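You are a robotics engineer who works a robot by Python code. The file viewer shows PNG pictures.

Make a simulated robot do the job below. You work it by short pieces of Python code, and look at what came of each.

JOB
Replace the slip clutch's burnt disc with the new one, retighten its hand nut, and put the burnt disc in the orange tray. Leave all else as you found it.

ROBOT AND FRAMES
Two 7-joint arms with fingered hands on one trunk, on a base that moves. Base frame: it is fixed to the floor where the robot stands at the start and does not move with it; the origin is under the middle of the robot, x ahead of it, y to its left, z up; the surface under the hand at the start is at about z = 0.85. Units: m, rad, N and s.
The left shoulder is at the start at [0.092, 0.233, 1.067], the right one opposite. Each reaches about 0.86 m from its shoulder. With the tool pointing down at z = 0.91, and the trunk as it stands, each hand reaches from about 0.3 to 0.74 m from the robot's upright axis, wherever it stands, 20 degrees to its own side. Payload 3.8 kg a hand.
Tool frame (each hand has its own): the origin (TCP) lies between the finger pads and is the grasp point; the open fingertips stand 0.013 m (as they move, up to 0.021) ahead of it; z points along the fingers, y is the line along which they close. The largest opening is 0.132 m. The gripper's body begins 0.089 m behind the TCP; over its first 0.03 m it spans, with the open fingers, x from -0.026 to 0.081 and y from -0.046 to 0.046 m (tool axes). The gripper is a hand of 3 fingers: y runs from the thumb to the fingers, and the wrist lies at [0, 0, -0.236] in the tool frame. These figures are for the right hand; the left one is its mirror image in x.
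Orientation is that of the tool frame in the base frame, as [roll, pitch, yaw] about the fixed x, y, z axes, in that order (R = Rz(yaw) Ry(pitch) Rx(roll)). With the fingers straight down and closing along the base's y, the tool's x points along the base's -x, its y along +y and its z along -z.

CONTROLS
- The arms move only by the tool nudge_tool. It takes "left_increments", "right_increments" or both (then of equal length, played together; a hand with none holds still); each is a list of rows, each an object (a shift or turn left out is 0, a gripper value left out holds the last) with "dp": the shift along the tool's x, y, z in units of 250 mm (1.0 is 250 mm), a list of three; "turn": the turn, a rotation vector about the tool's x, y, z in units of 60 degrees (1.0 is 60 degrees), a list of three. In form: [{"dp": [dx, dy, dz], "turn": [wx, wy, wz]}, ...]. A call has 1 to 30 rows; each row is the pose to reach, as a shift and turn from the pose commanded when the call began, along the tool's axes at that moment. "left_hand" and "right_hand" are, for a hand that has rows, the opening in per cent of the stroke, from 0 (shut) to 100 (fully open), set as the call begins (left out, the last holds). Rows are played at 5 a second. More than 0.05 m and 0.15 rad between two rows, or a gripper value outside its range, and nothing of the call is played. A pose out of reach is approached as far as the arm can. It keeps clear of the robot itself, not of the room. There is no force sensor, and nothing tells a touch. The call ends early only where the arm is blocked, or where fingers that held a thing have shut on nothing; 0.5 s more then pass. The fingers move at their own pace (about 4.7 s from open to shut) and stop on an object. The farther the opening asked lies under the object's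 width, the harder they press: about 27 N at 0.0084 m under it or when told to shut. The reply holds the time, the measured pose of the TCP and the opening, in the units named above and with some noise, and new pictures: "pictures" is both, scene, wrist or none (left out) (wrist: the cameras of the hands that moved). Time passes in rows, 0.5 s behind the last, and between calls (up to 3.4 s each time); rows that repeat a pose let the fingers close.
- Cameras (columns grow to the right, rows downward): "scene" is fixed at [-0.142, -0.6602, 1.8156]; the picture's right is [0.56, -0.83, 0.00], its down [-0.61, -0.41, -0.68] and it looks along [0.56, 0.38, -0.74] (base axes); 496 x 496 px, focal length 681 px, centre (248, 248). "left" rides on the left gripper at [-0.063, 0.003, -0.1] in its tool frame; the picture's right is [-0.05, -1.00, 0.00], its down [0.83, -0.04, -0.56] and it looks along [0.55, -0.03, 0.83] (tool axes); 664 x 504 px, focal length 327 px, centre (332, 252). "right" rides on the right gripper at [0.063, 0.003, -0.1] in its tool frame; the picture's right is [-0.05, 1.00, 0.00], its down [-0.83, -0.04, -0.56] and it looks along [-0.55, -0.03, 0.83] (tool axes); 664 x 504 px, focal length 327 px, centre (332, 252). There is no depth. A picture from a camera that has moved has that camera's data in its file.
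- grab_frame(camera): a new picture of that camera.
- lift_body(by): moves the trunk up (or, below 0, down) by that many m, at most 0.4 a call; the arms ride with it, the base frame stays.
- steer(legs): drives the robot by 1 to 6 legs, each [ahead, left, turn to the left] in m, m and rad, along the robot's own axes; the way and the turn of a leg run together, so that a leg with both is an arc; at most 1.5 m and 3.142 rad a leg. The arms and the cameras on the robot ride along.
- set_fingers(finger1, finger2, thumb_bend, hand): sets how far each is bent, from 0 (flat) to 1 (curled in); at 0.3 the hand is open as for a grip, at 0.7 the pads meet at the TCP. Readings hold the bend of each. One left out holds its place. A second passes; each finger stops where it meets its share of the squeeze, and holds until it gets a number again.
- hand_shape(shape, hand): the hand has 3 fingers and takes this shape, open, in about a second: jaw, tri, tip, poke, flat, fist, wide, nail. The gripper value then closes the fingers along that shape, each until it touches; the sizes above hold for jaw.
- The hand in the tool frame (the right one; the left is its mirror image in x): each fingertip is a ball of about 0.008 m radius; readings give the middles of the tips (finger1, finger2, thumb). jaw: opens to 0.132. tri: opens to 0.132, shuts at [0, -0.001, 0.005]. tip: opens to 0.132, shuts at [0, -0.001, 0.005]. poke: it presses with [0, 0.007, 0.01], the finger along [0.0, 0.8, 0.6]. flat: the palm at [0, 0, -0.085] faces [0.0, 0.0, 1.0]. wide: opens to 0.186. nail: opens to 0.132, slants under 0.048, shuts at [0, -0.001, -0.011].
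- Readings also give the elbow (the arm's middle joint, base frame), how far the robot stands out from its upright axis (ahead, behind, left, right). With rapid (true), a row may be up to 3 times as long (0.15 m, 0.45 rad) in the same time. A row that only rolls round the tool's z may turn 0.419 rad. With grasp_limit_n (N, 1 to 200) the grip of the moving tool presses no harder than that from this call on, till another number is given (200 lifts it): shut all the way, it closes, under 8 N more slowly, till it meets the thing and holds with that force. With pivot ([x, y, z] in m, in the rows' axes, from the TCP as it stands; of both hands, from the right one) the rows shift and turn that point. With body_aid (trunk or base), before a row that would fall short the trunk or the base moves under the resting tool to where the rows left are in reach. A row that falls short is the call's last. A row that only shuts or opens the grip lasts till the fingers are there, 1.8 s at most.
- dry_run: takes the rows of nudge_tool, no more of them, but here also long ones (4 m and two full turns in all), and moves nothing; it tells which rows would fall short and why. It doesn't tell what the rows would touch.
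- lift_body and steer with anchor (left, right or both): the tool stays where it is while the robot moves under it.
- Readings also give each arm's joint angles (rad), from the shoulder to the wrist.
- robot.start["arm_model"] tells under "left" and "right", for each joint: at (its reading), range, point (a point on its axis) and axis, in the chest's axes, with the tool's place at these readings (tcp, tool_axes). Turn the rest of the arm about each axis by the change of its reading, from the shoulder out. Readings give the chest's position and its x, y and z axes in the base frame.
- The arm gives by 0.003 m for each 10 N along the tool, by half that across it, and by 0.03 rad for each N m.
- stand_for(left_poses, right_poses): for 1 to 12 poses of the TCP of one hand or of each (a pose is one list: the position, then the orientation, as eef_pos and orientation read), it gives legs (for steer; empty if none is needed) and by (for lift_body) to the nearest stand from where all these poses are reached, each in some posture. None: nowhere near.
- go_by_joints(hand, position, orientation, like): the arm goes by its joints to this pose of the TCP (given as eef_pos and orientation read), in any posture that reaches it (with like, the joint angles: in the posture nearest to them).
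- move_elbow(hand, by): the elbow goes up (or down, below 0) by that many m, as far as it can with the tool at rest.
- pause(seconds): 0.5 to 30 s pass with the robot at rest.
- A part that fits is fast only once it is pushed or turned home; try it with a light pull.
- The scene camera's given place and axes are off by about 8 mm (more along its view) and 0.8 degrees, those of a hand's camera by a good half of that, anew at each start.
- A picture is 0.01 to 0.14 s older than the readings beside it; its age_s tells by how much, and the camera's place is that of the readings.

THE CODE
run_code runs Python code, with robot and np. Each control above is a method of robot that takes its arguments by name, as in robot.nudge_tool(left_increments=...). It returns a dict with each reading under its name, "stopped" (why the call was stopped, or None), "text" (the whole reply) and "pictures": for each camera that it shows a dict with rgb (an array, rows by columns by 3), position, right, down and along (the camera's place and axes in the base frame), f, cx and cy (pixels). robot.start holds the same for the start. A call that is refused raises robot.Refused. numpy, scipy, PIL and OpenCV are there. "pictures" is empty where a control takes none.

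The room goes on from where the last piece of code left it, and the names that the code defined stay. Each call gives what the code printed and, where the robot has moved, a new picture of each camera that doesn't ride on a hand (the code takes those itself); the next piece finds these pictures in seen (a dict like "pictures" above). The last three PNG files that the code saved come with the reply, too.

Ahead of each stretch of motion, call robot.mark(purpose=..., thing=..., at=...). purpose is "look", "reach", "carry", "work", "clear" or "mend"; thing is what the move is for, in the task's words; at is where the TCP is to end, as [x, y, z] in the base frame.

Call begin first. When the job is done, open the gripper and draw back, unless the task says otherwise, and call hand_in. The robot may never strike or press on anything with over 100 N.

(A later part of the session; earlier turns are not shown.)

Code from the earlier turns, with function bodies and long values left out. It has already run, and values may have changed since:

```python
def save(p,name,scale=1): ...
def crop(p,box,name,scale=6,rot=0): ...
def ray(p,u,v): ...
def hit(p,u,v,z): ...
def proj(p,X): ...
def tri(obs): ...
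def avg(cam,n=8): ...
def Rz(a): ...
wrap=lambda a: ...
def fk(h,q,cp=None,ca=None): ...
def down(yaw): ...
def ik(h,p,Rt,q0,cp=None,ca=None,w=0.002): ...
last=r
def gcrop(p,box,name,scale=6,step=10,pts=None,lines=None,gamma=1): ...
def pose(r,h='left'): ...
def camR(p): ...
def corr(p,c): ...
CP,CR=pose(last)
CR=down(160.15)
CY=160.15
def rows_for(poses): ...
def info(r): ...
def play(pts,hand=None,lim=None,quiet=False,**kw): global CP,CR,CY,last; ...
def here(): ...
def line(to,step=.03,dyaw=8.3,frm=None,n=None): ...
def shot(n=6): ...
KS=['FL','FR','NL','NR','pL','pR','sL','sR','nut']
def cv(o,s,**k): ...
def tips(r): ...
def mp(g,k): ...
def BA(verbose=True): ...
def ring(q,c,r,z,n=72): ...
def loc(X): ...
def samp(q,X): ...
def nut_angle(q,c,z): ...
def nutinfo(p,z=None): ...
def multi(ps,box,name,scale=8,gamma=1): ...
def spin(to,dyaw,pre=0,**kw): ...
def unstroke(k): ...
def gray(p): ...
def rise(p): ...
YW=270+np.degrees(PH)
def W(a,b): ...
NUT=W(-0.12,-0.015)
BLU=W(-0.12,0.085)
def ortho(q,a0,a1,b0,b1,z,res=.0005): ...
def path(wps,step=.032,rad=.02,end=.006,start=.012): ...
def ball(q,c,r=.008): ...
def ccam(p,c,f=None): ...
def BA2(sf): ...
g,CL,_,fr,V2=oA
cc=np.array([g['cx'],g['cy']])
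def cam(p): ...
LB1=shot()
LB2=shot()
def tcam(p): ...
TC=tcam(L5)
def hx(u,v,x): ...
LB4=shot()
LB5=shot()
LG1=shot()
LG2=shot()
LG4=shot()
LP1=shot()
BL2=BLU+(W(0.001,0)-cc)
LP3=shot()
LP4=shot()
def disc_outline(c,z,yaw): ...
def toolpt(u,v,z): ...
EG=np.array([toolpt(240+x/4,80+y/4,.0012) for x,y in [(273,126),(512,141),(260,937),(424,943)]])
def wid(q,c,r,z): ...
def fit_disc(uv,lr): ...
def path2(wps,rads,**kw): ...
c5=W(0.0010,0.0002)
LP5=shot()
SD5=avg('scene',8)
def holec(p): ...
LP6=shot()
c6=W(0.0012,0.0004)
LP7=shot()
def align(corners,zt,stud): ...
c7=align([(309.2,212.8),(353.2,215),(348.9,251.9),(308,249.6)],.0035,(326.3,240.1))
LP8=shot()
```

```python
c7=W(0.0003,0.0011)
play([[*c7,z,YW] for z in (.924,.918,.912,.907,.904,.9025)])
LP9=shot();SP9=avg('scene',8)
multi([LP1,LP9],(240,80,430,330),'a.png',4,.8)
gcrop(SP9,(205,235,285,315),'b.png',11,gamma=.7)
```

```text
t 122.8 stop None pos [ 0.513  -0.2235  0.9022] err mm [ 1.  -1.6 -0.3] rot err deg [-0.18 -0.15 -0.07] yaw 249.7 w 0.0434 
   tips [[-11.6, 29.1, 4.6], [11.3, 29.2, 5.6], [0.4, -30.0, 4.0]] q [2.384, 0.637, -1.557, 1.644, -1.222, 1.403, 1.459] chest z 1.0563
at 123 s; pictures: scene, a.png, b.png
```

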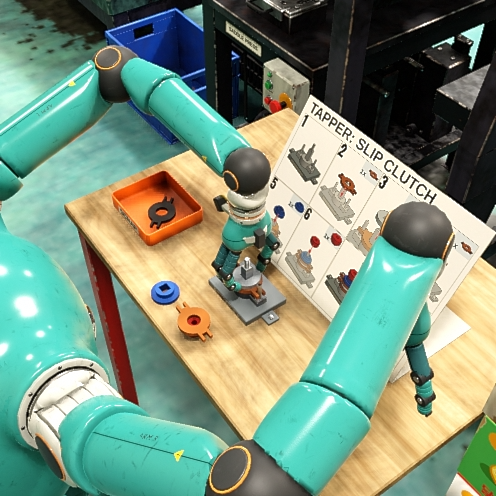

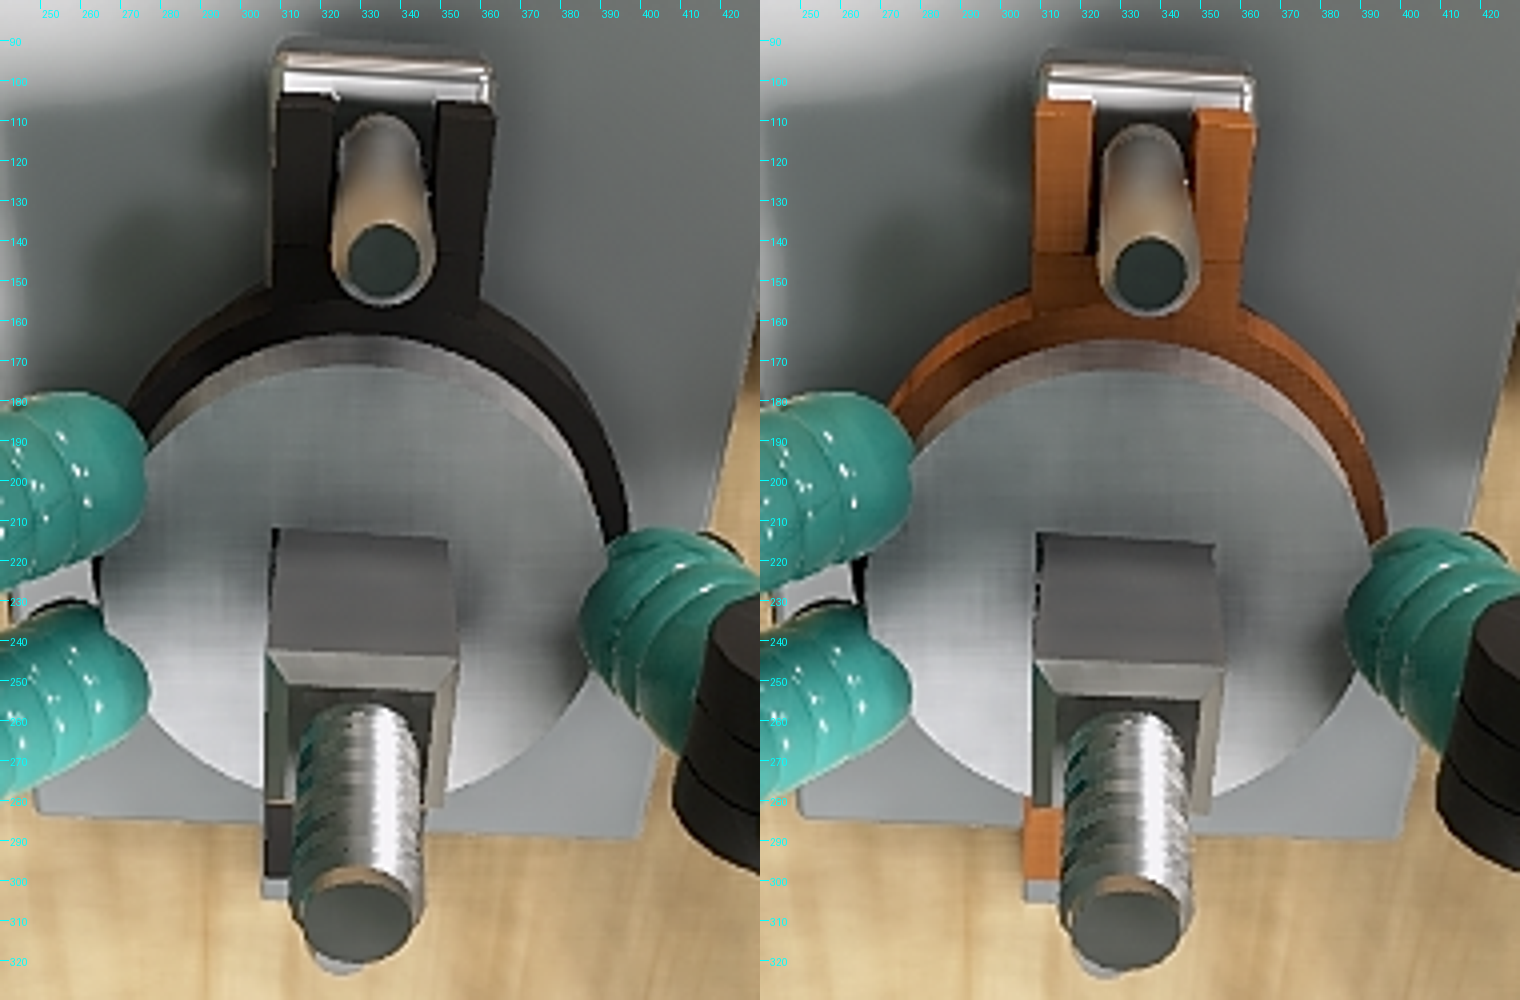

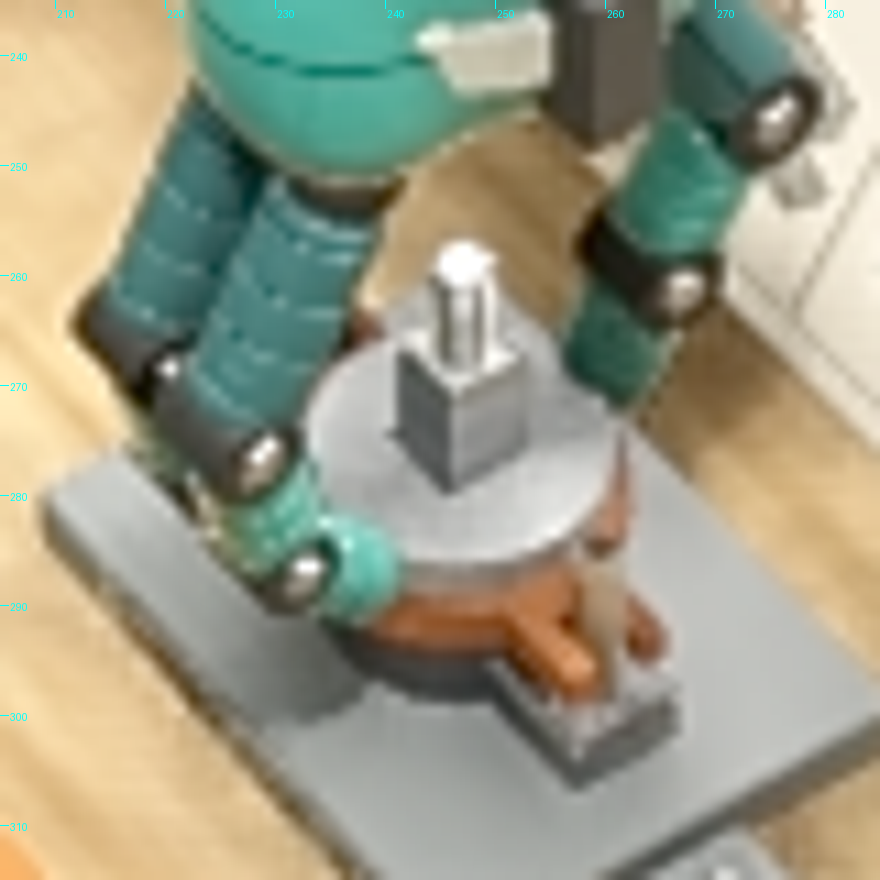

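```python
robot.mark(purpose='clear',thing='steel plate',at=[*c7,0.965])
play([here()],hand=52)
LP10=shot()
robot.mark(purpose='reach',thing='upper friction disc',at=[*NUT,0.8802])
play(path([[*c7,0.985,YW],[*NUT,0.975,YW],[*NUT,0.8802,YW]],rad=.025,end=.004))
LG5=shot();SG5=avg('scene',8)
multi([LG4,LG5],(240,80,430,330),'a.png',4,.8)
gcrop(SG5,(205,235,285,315),'b.png',11,gamma=.7)
```

```text
t 123.9 stop None pos [ 0.5142 -0.2236  0.9018] err mm [ 2.2 -1.7 -0.7] rot err deg [-0.14 -0.05 -0.07] yaw 249.7 w 0.0675 
   tips [[-11.8, 42.6, 4.5], [12.3, 42.1, 5.1], [-0.2, -43.0, 3.3]] q [2.382, 0.635, -1.557, 1.642, -1.222, 1.403, 1.459] chest z 1.0562
t 126.6 stop None pos [ 0.394  -0.1948  0.8804] err mm [ 0.5 -0.1  0.2] rot err deg [-0.14 -0.05 -0.18] yaw 249.7 w 0.0681 
   tips [[-11.8, 42.6, 4.5], [12.3, 42.1, 5.1], [-0.2, -43.0, 3.3]] q [2.473, 0.576, -1.574, 1.991, -1.232, 1.251, 1.85] chest z 1.0546
at 127 s; pictures: scene, a.png, b.png
```

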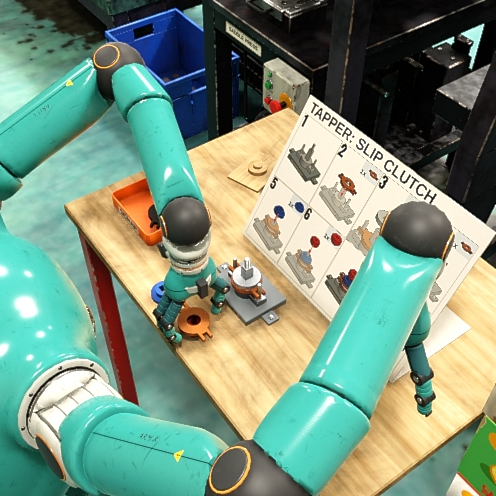

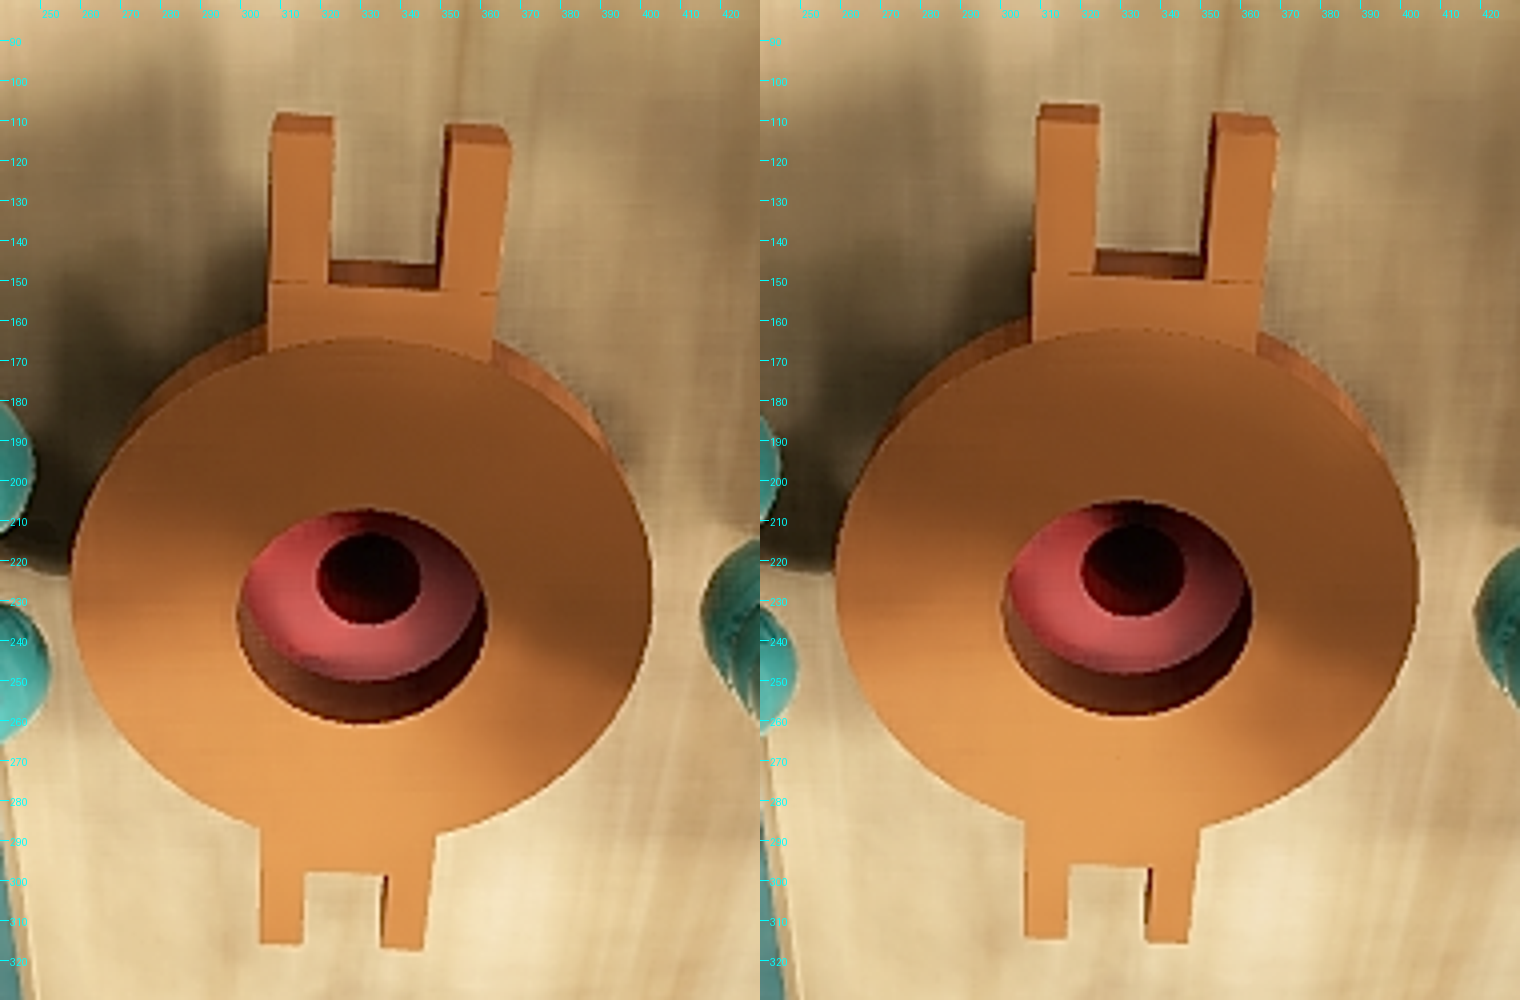

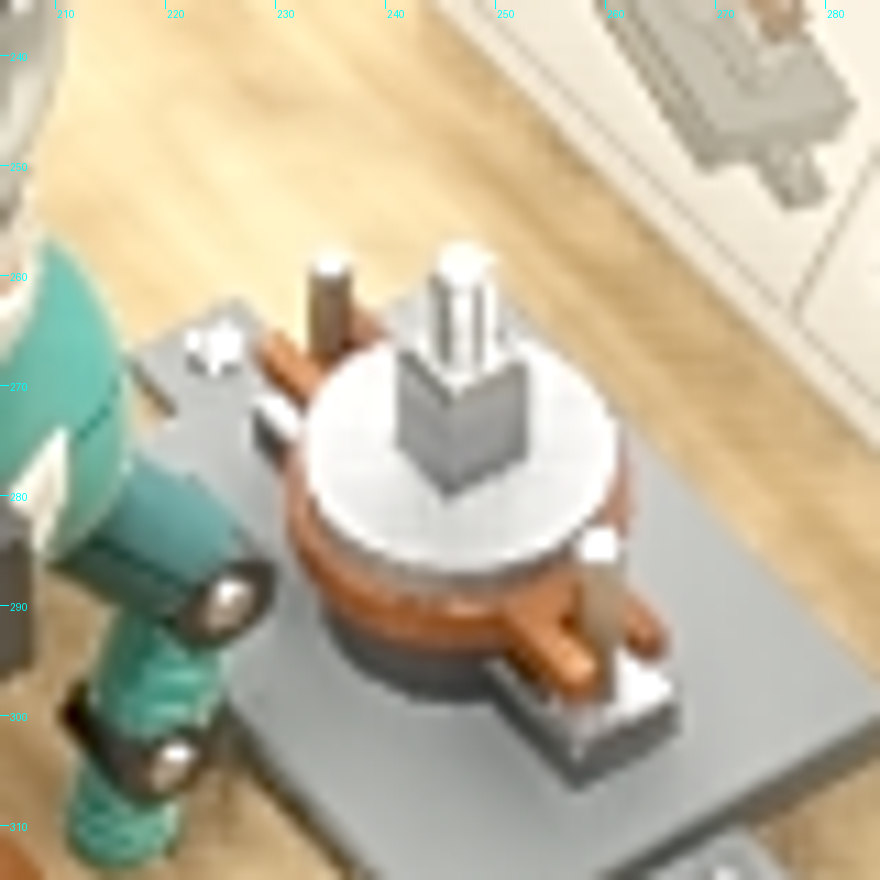

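```python
play([here()],hand=0,lim=18)
assert .045<last['left_width']<.056
c8=W(0.0003,0.0005)
robot.mark(purpose='carry',thing='upper friction disc',at=[*c8,0.908])
play(path([[*NUT,0.975,YW],[*c8,0.990,YW],[*c8,0.938,YW]],rad=.025,end=.004,start=.008))
LG6=shot()
gcrop(LG6,(220,0,450,330),'a.png',4,gamma=.8,pts=[proj(cam(LG6),mp(g,k)) for k in KS+['stud']]+list(proj(TC,EG)))
```

```text
t 128.0 stop None pos [ 0.3944 -0.1947  0.8805] err mm [ 0.9 -0.   0.3] rot err deg [-0.18 -0.15 -0.07] yaw 249.7 w 0.0483 
   tips [[-12.5, 32.2, 5.5], [11.9, 31.8, 5.0], [-0.1, -32.7, 3.4]] q [2.473, 0.578, -1.576, 1.991, -1.232, 1.251, 1.85] chest z 1.0546
t 130.6 stop None pos [ 0.5116 -0.223   0.9374] err mm [-0.2 -0.5 -0.6] rot err deg [-0.14 -0.05 -0.18] yaw 249.7 w 0.0482 
   tips [[-12.5, 32.2, 5.5], [11.9, 31.8, 5.0], [-0.1, -32.7, 3.4]] q [2.442, 0.648, -1.529, 1.613, -1.162, 1.459, 1.438] chest z 1.0542
at 131 s; pictures: scene, a.png
```

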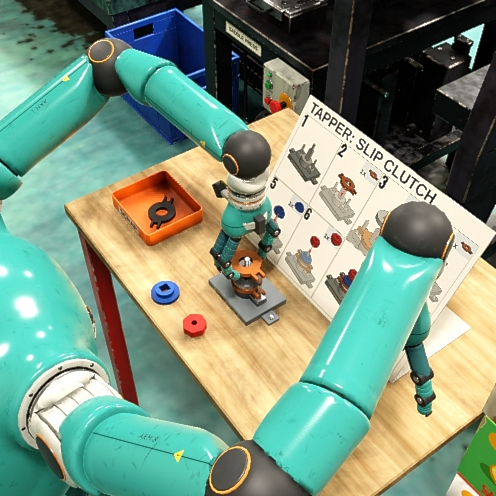

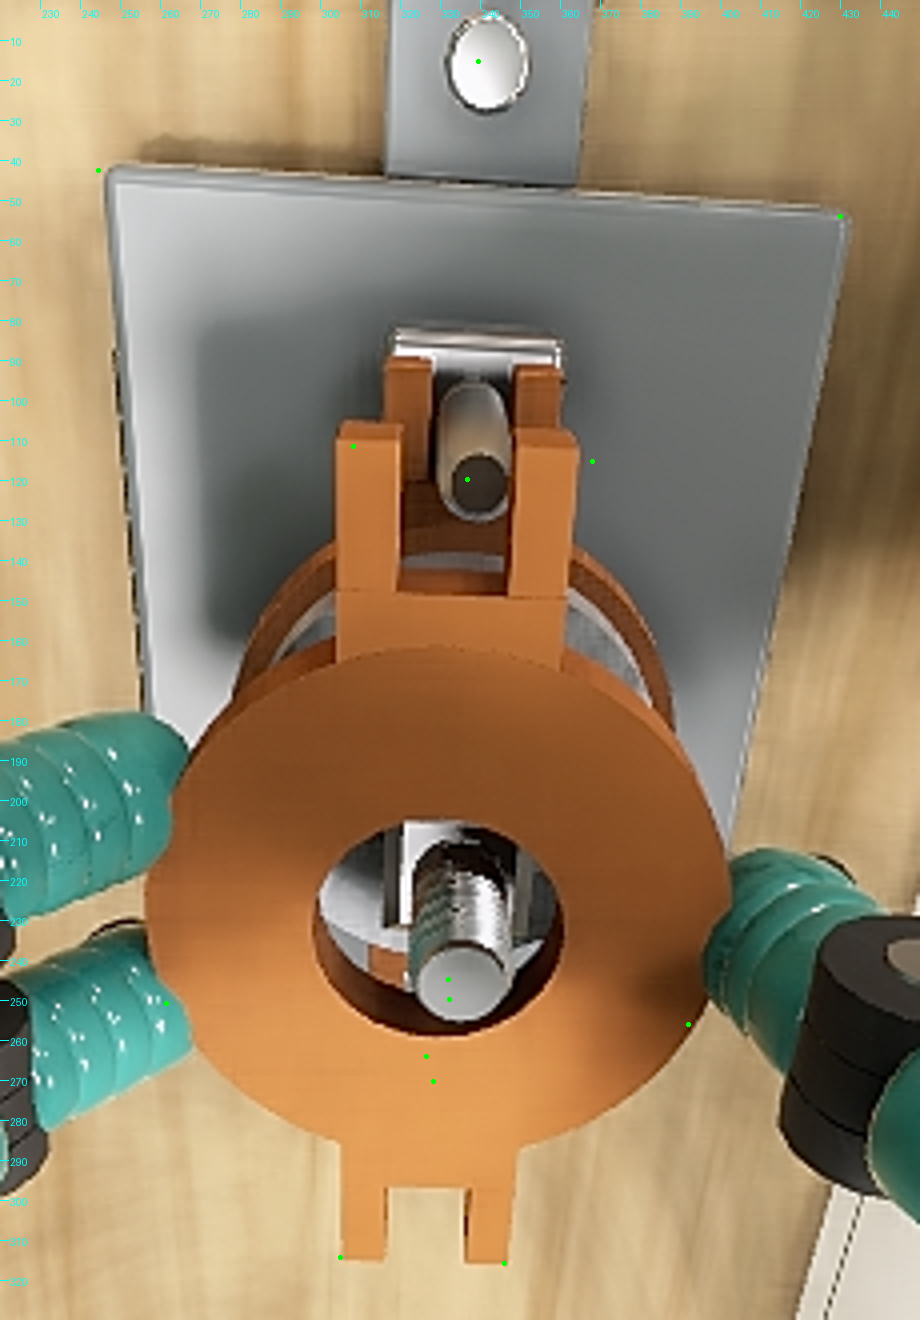

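```python
x=fit_disc(np.array([(338,438),(579,448),(341,1258),(505,1264)])/4+(220,0),np.array([144,731])/4+220)
s=toolpt(220+461/4,984/4,CP[2]-g['zst']);pl=toolpt(220+479/4,484/4,CP[2]-g['zpin'])
ang=np.arctan2(*(s-pl)[[1,0]]);d=s-x[:3];d[2]=0;print(s*1e3,pl*1e3,np.degrees(ang),d*1e3)
c9=(CP+CR@d)[:2];Y9=CY-np.degrees(ang-x[3]);print(loc(np.r_[c9,0]),Y9)
play([[*c9,z,Y9] for z in (.937,.934,.930,.926,.923)])
LG7=shot()
multi([LG2,LG7],(240,80,430,330),'a.png',4,.8)
```

```text
tool frame mm [-0.577   1.4217  0.2599] deg -0.8519240488295623 res [-0.3 -0.   0.4  0.2 -0.   0.   0.1 -0.3 -0.1  0. ]
[ 0.8865 -0.8431 -6.6834] [-36.0051  -0.6609  26.542 ] -0.2829186987984944 [ 1.4635 -2.2648  0.    ]
[ 0.0026 -0.001   0.    ] 249.0920942580266
t 132.0 stop None pos [ 0.513  -0.2248  0.9238] err mm [-0.4 -0.1  0.8] rot err deg [-0.03 -0.09 -0.02] yaw 249.1 w 0.0482 
   tips [[-12.5, 32.2, 5.5], [11.9, 31.8, 5.0], [-0.1, -32.7, 3.4]] q [2.419, 0.637, -1.539, 1.609, -1.185, 1.44, 1.429] chest z 1.0542
at 132 s; pictures: scene, a.png
```

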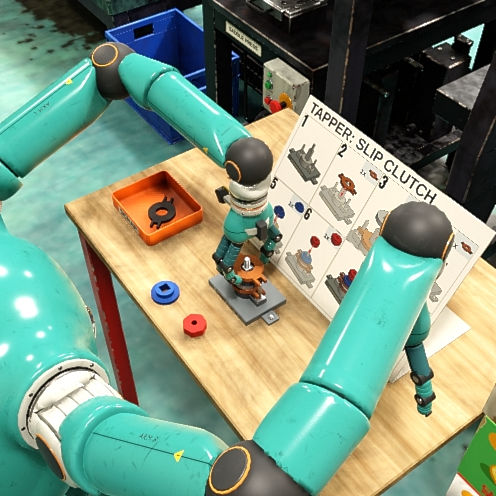

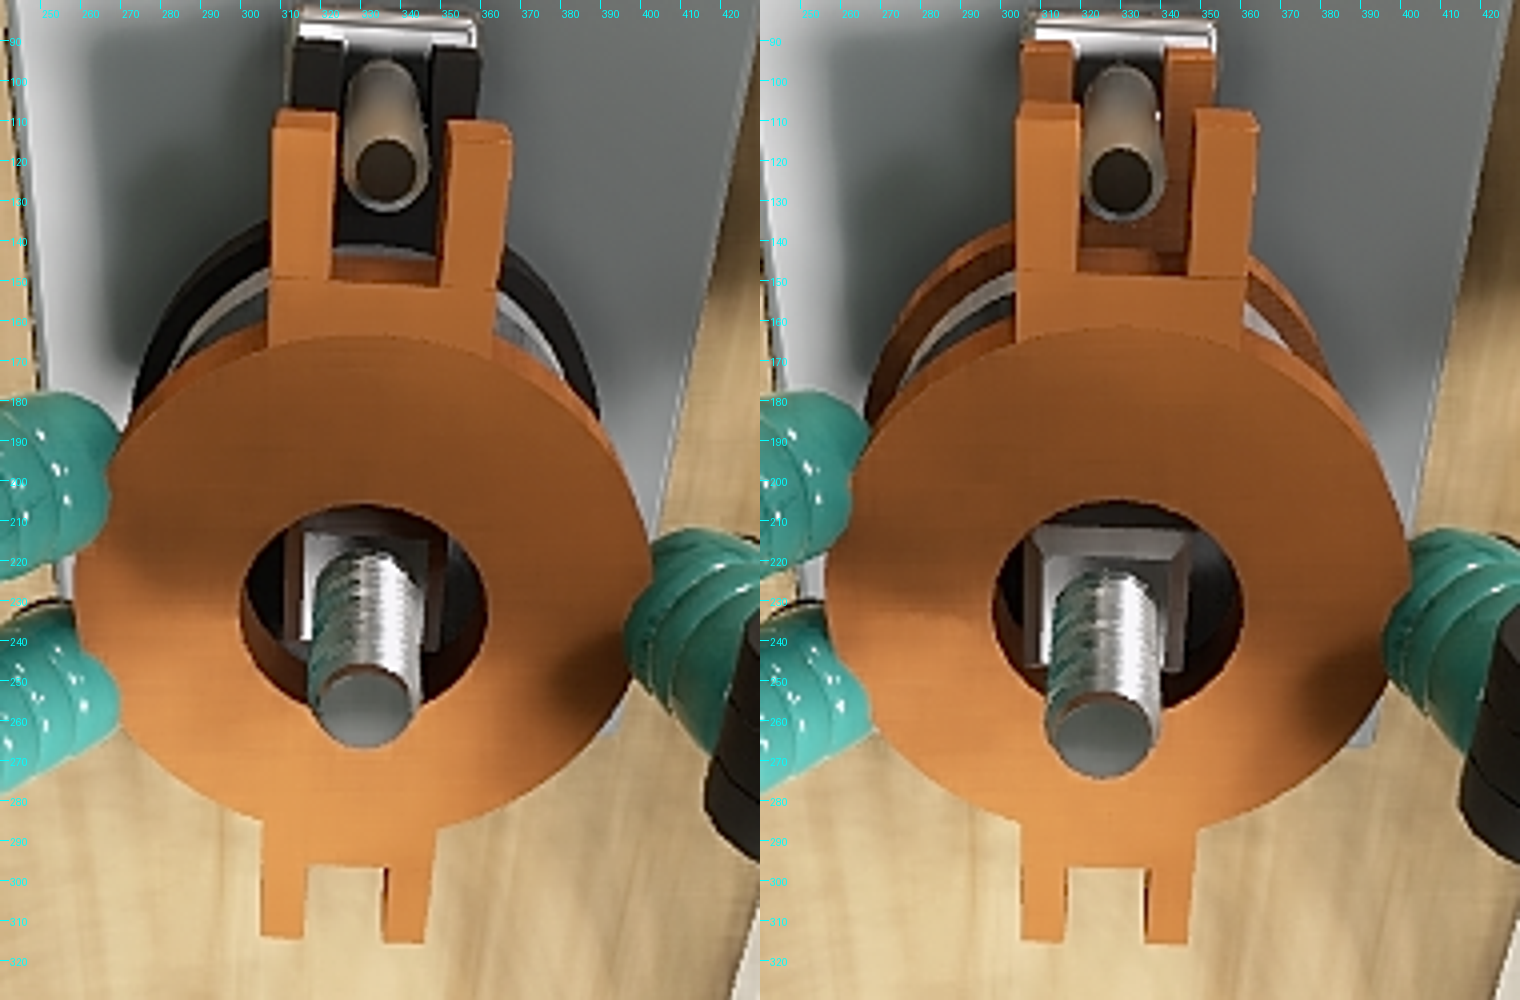

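```python
c9=W(0.0018,-0.0008)
play([[*c9,z,Y9] for z in (.922,.9195,.916,.912,.909,.9075)])
LG8=shot();SG8=avg('scene',8)
multi([LG1,LG8],(240,80,430,330),'a.png',4,.8)
gcrop(SG8,(205,235,285,315),'b.png',11,gamma=.7)
```

```text
t 133.3 stop None pos [ 0.5136 -0.2242  0.9078] err mm [0.8 0.  0.3] rot err deg [-0.03 -0.09 -0.02] yaw 249.1 w 0.0482 
   tips [[-12.5, 32.2, 5.5], [11.9, 31.8, 5.0], [-0.1, -32.7, 3.4]] q [2.398, 0.634, -1.553, 1.628, -1.208, 1.415, 1.442] chest z 1.0542
at 133 s; pictures: scene, a.png, b.png
```

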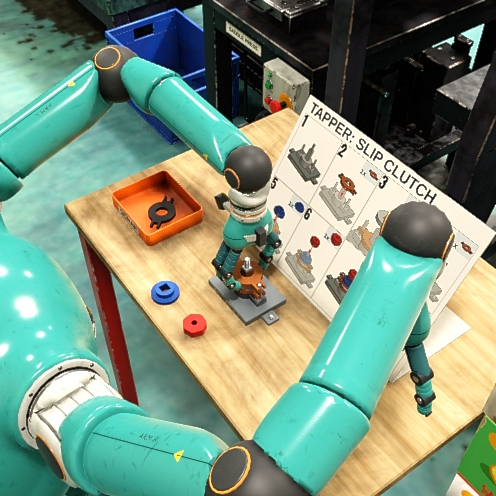

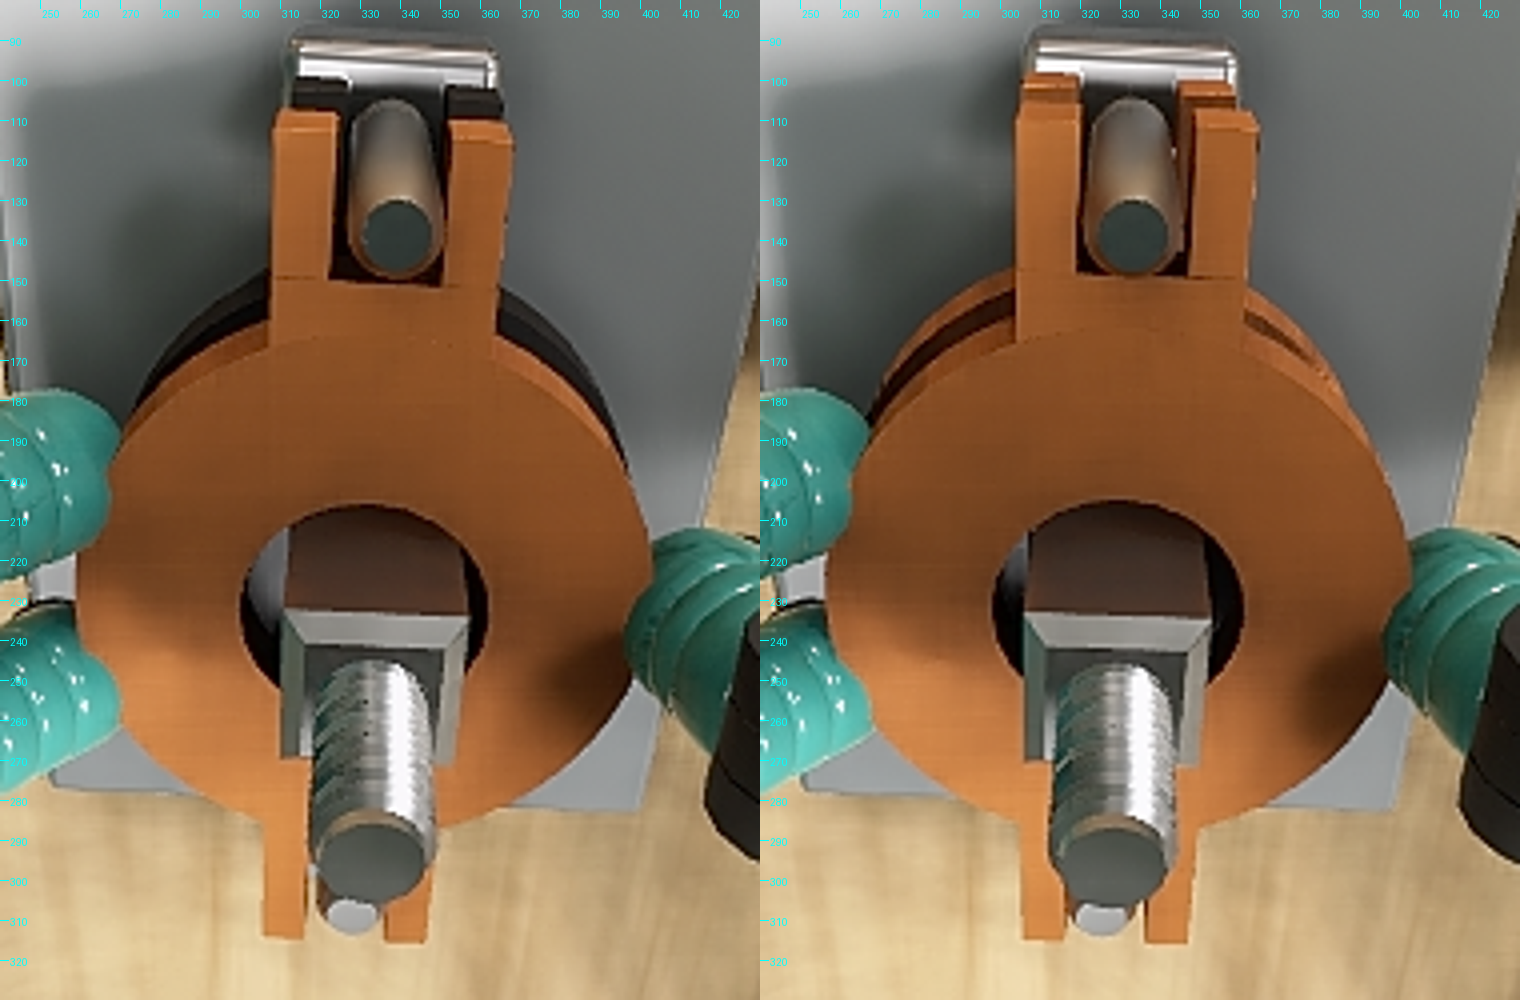

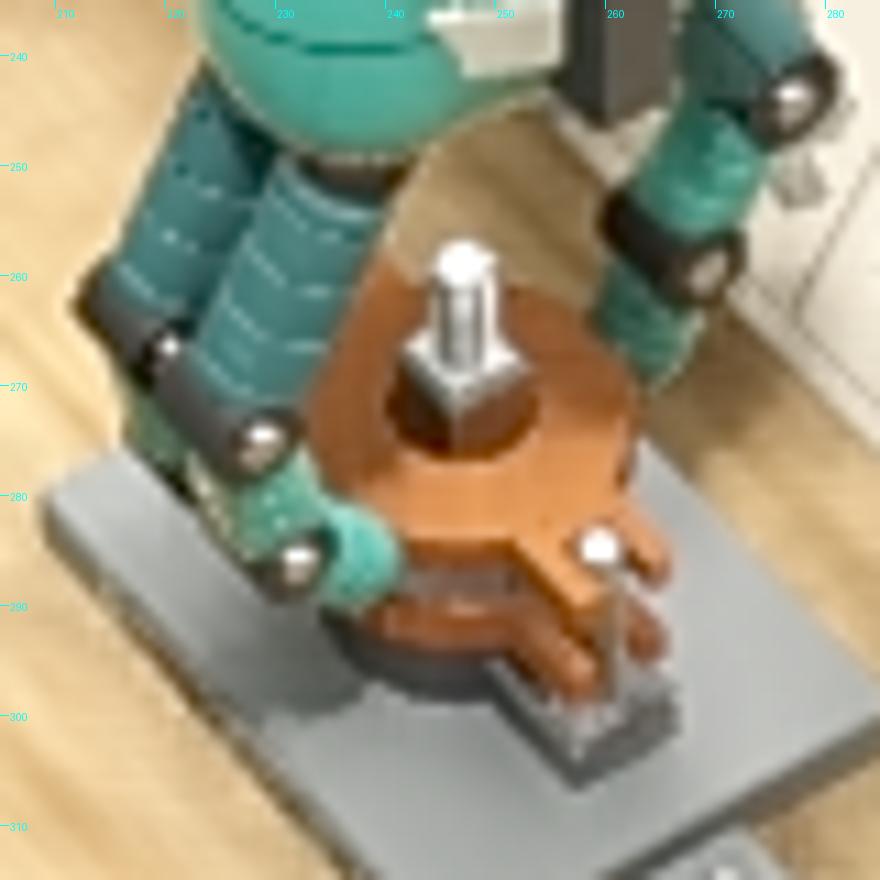

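```python
robot.mark(purpose='clear',thing='upper friction disc',at=[*c9,0.965])
play([here()],hand=48)
robot.mark(purpose='reach',thing='blue pressure cap',at=[*BLU,0.8693])
play(path([[*c9,0.985,Y9],[*BLU,0.97,YW],[*BLU,0.8693,YW]],rad=.025,end=.004))
LB7=shot();SB7=avg('scene',8)
multi([LB1,LB7],(240,100,430,300),'a.png',4,.8)
gcrop(SB7,(205,235,285,315),'b.png',11,gamma=.7)
```

```text
t 134.5 stop None pos [ 0.5135 -0.2242  0.9077] err mm [0.7 0.  0.2] rot err deg [-0.03 -0.09 -0.13] yaw 249.1 w 0.0626 
   tips [[-11.6, 39.4, 4.9], [11.1, 38.8, 5.1], [0.0, -40.0, 4.0]] q [2.398, 0.634, -1.553, 1.628, -1.208, 1.415, 1.442] chest z 1.0542
t 137.4 stop None pos [ 0.4291 -0.1002  0.8703] err mm [0.9 0.7 1. ] rot err deg [ 0.17 -0.03 -0.13] yaw 249.7 w 0.0627 
   tips [[-12.0, 40.8, 5.1], [11.1, 38.8, 5.1], [-0.5, -40.9, 4.1]] q [2.4, 0.887, -1.597, 2.272, -1.307, 1.257, 1.82] chest z 1.0545
at 137 s; pictures: scene, a.png, b.png
```

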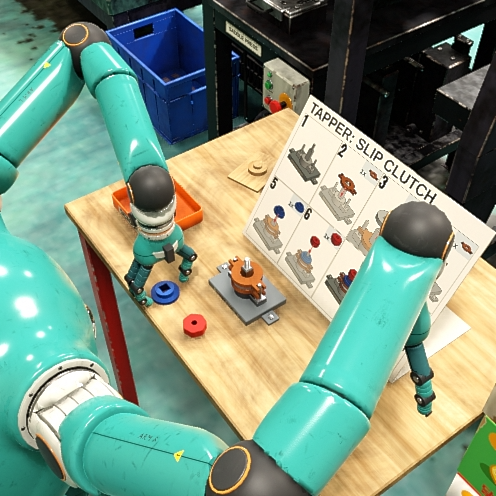

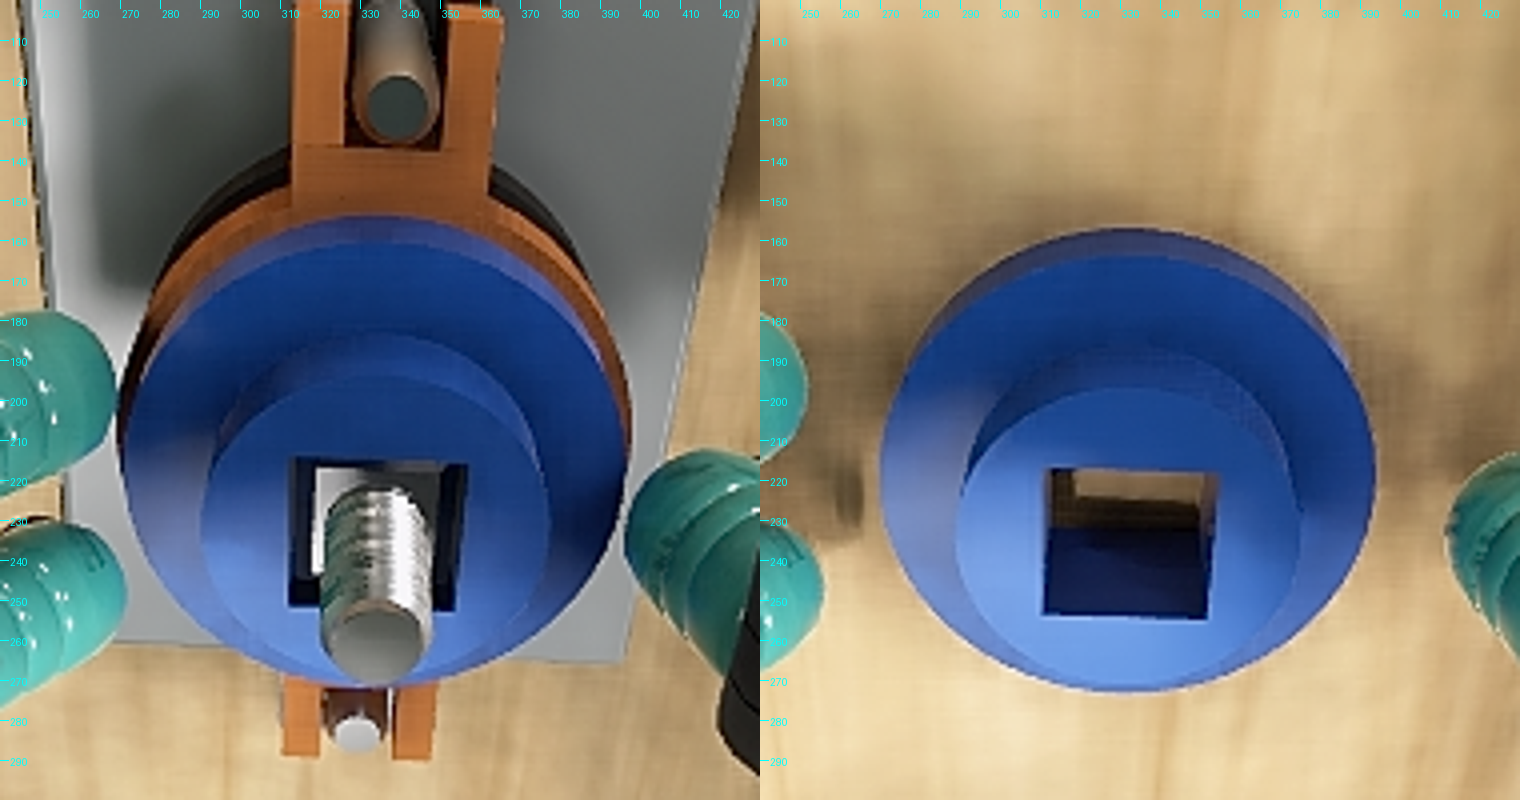

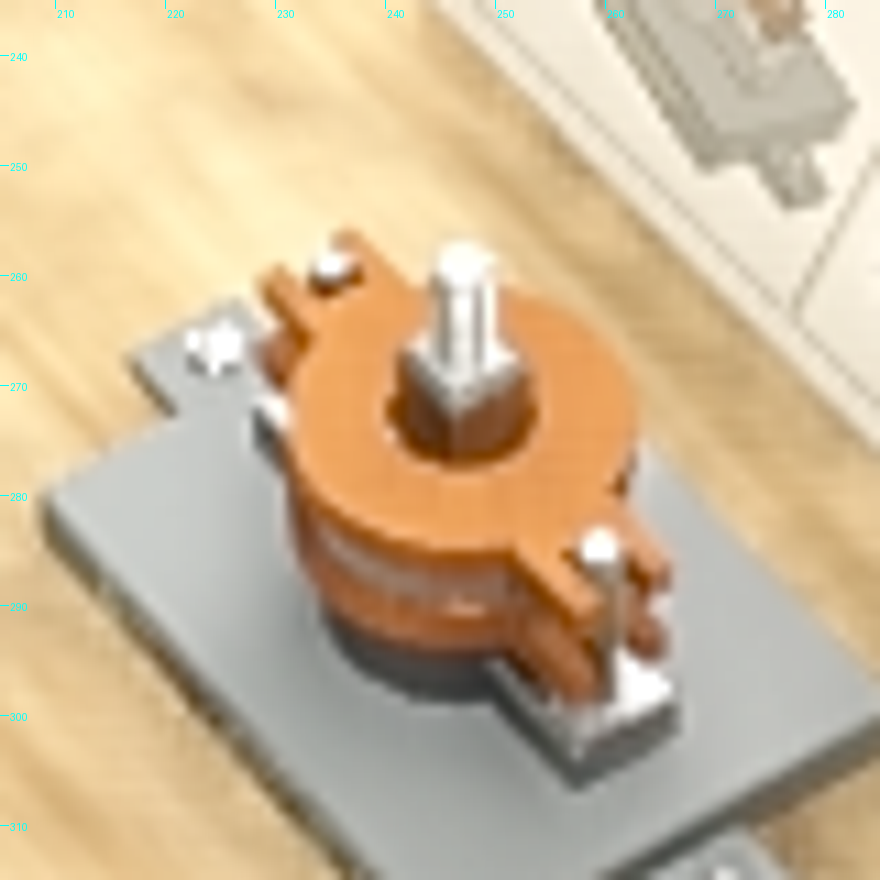

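```python
B3=BLU+W(-0.0004,-0.0011)-cc
play([[*B3,0.8693,YW]]*7,hand=0,lim=18)
LB8=shot()
multi([LB5,LB8],(240,100,430,300),'a.png',4,.8)
```

```text
t 139.1 stop None pos [ 0.4284 -0.1005  0.871 ] err mm [0.9 1.3 1.7] rot err deg [ 0.17 -0.03 -0.13] yaw 249.7 w 0.0318 
   tips [[-11.8, 24.9, 4.8], [12.3, 25.2, 5.1], [-0.2, -24.6, 3.9]] q [2.402, 0.885, -1.595, 2.271, -1.304, 1.258, 1.82] chest z 1.0545
at 139 s; pictures: scene, a.png
```

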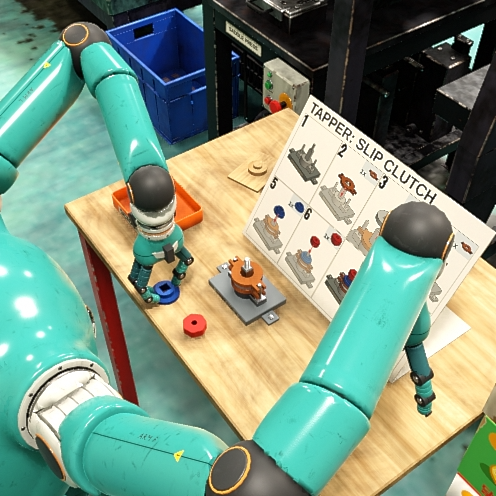

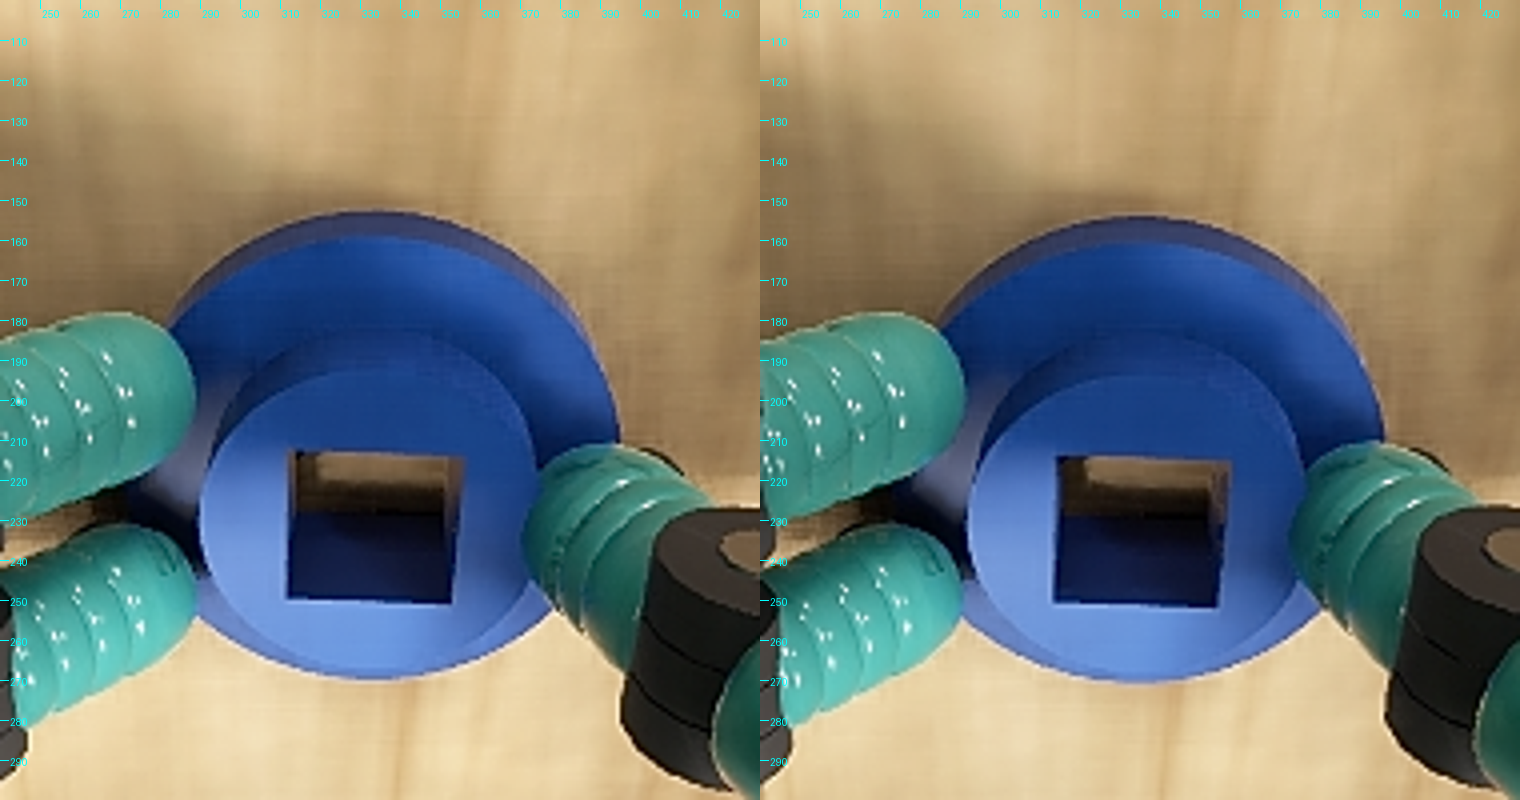

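```python
c10=W(-0.0008,0.0006)
robot.mark(purpose='carry',thing='blue pressure cap',at=[*c10,0.928])
play(path([[*B3,0.985,YW],[*c10,1.002,YW],[*c10,0.949,YW]],rad=.025,end=.004,start=.008))
LB9=shot()
gcrop(LB9,(220,0,450,330),'a.png',4,gamma=.8,pts=[proj(cam(LB9),mp(g,k)) for k in KS+['stud']])
multi([LB4,LB9],(300,200,370,265),'b.png',10,.7)
```

```text
t 141.8 stop None pos [ 0.5107 -0.2226  0.9491] err mm [-0.1 -0.6  0.1] rot err deg [ 0.17 -0.03 -0.13] yaw 249.7 w 0.0317 
   tips [[-12.4, 24.8, 5.1], [12.1, 25.6, 5.4], [-0.2, -24.6, 3.9]] q [2.463, 0.649, -1.529, 1.599, -1.138, 1.475, 1.428] chest z 1.0549
at 142 s; pictures: scene, a.png, b.png
```

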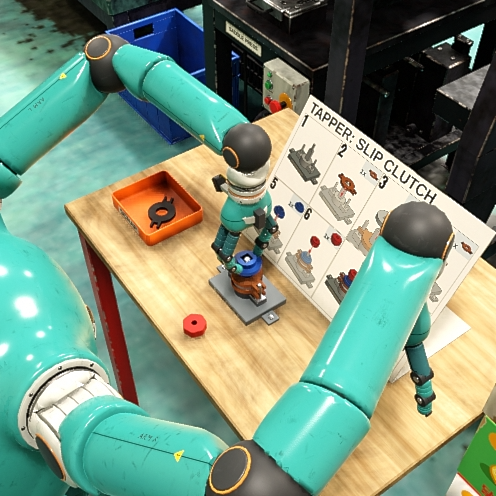

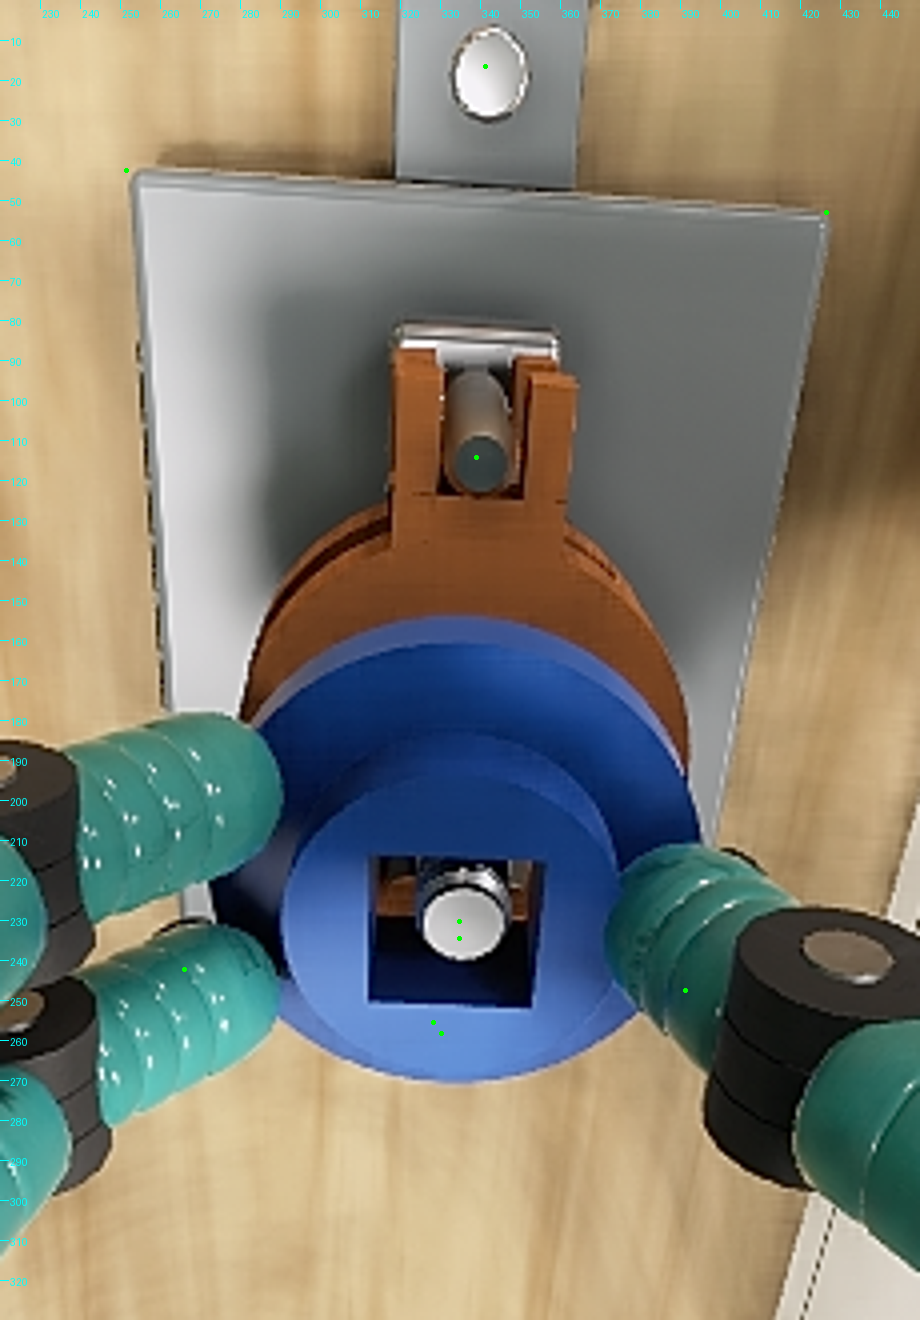

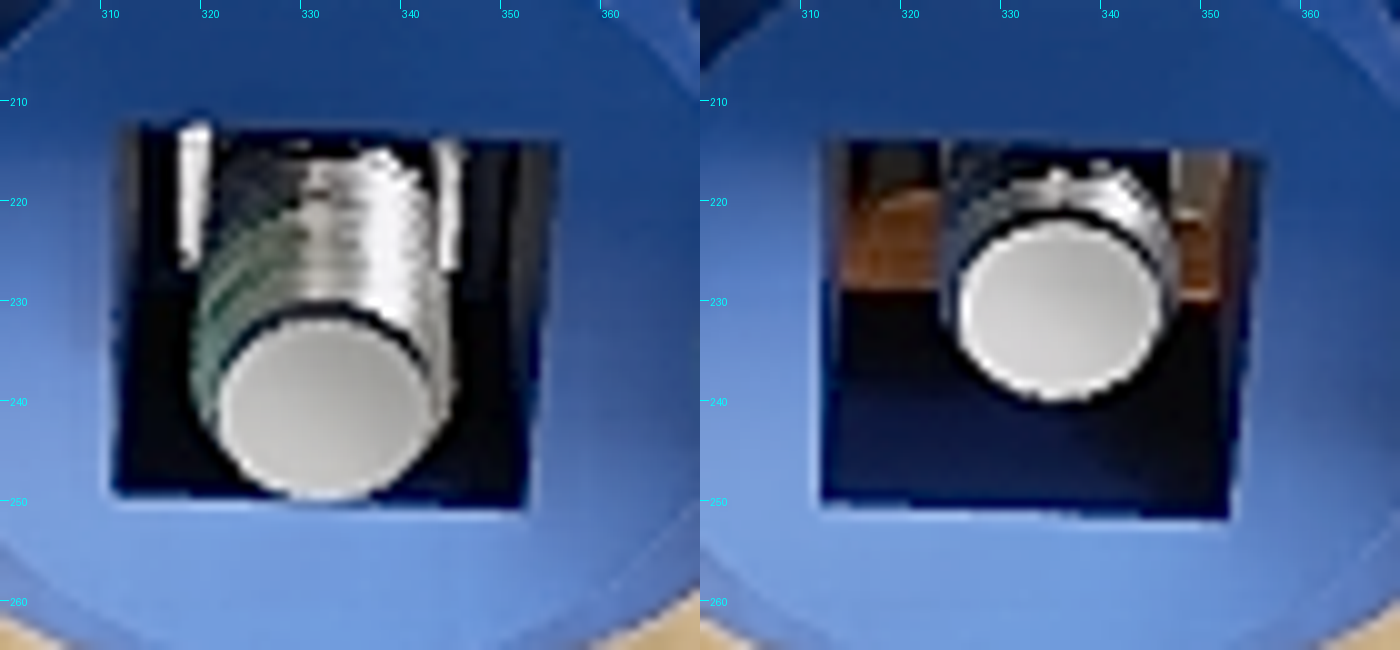

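```python
c11=align([(312.3,213.6),(356.6,215.1),(352.9,251.9),(311.9,250.2)],.003,(335.9,231.1))
c11=c10+.65*(c11-c10);print(loc(np.r_[c11,0]))
play([[*c11,z,YW] for z in (.9475,.9445,.9415,.9385)])
if (pose(last)[0]-CP)[2]<.002:
    play([[*c11,z,YW] for z in (.935,.9315,.929,.9275)])
LB10=shot();SB10=avg('scene',8)
multi([LB2,LB10],(240,100,430,300),'a.png',4,.8)
gcrop(SB10,(205,235,285,315),'b.png',11,gamma=.7)
```

```text
hole [ 1.2186 -0.2442  3.    ] size 16.85255171495271 16.816057968114634 ang [-0.6651 -0.6394] stud [ 0.8963 -1.2199  4.3166] shift [-0.3223 -0.9757  0.    ]
[-0.0002  0.0008  0.    ]
t 142.9 stop None pos [ 0.5124 -0.2208  0.939 ] err mm [0.9 1.3 0.5] rot err deg [ 0.17 -0.03 -0.13] yaw 249.7 w 0.0317 
   tips [[-12.4, 24.8, 5.1], [12.1, 25.6, 5.4], [-0.2, -24.6, 3.9]] q [2.447, 0.648, -1.538, 1.609, -1.155, 1.457, 1.433] chest z 1.0549
t 143.9 stop None pos [ 0.5118 -0.2219  0.9296] err mm [0.3 0.2 2.1] rot err deg [ 0.07  0.01 -0.13] yaw 249.7 w 0.0317 
   tips [[-12.4, 24.8, 5.1], [12.1, 25.6, 5.4], [-0.2, -24.6, 3.9]] q [2.433, 0.642, -1.545, 1.616, -1.169, 1.442, 1.438] chest z 1.0549
at 144 s; pictures: scene, a.png, b.png
```

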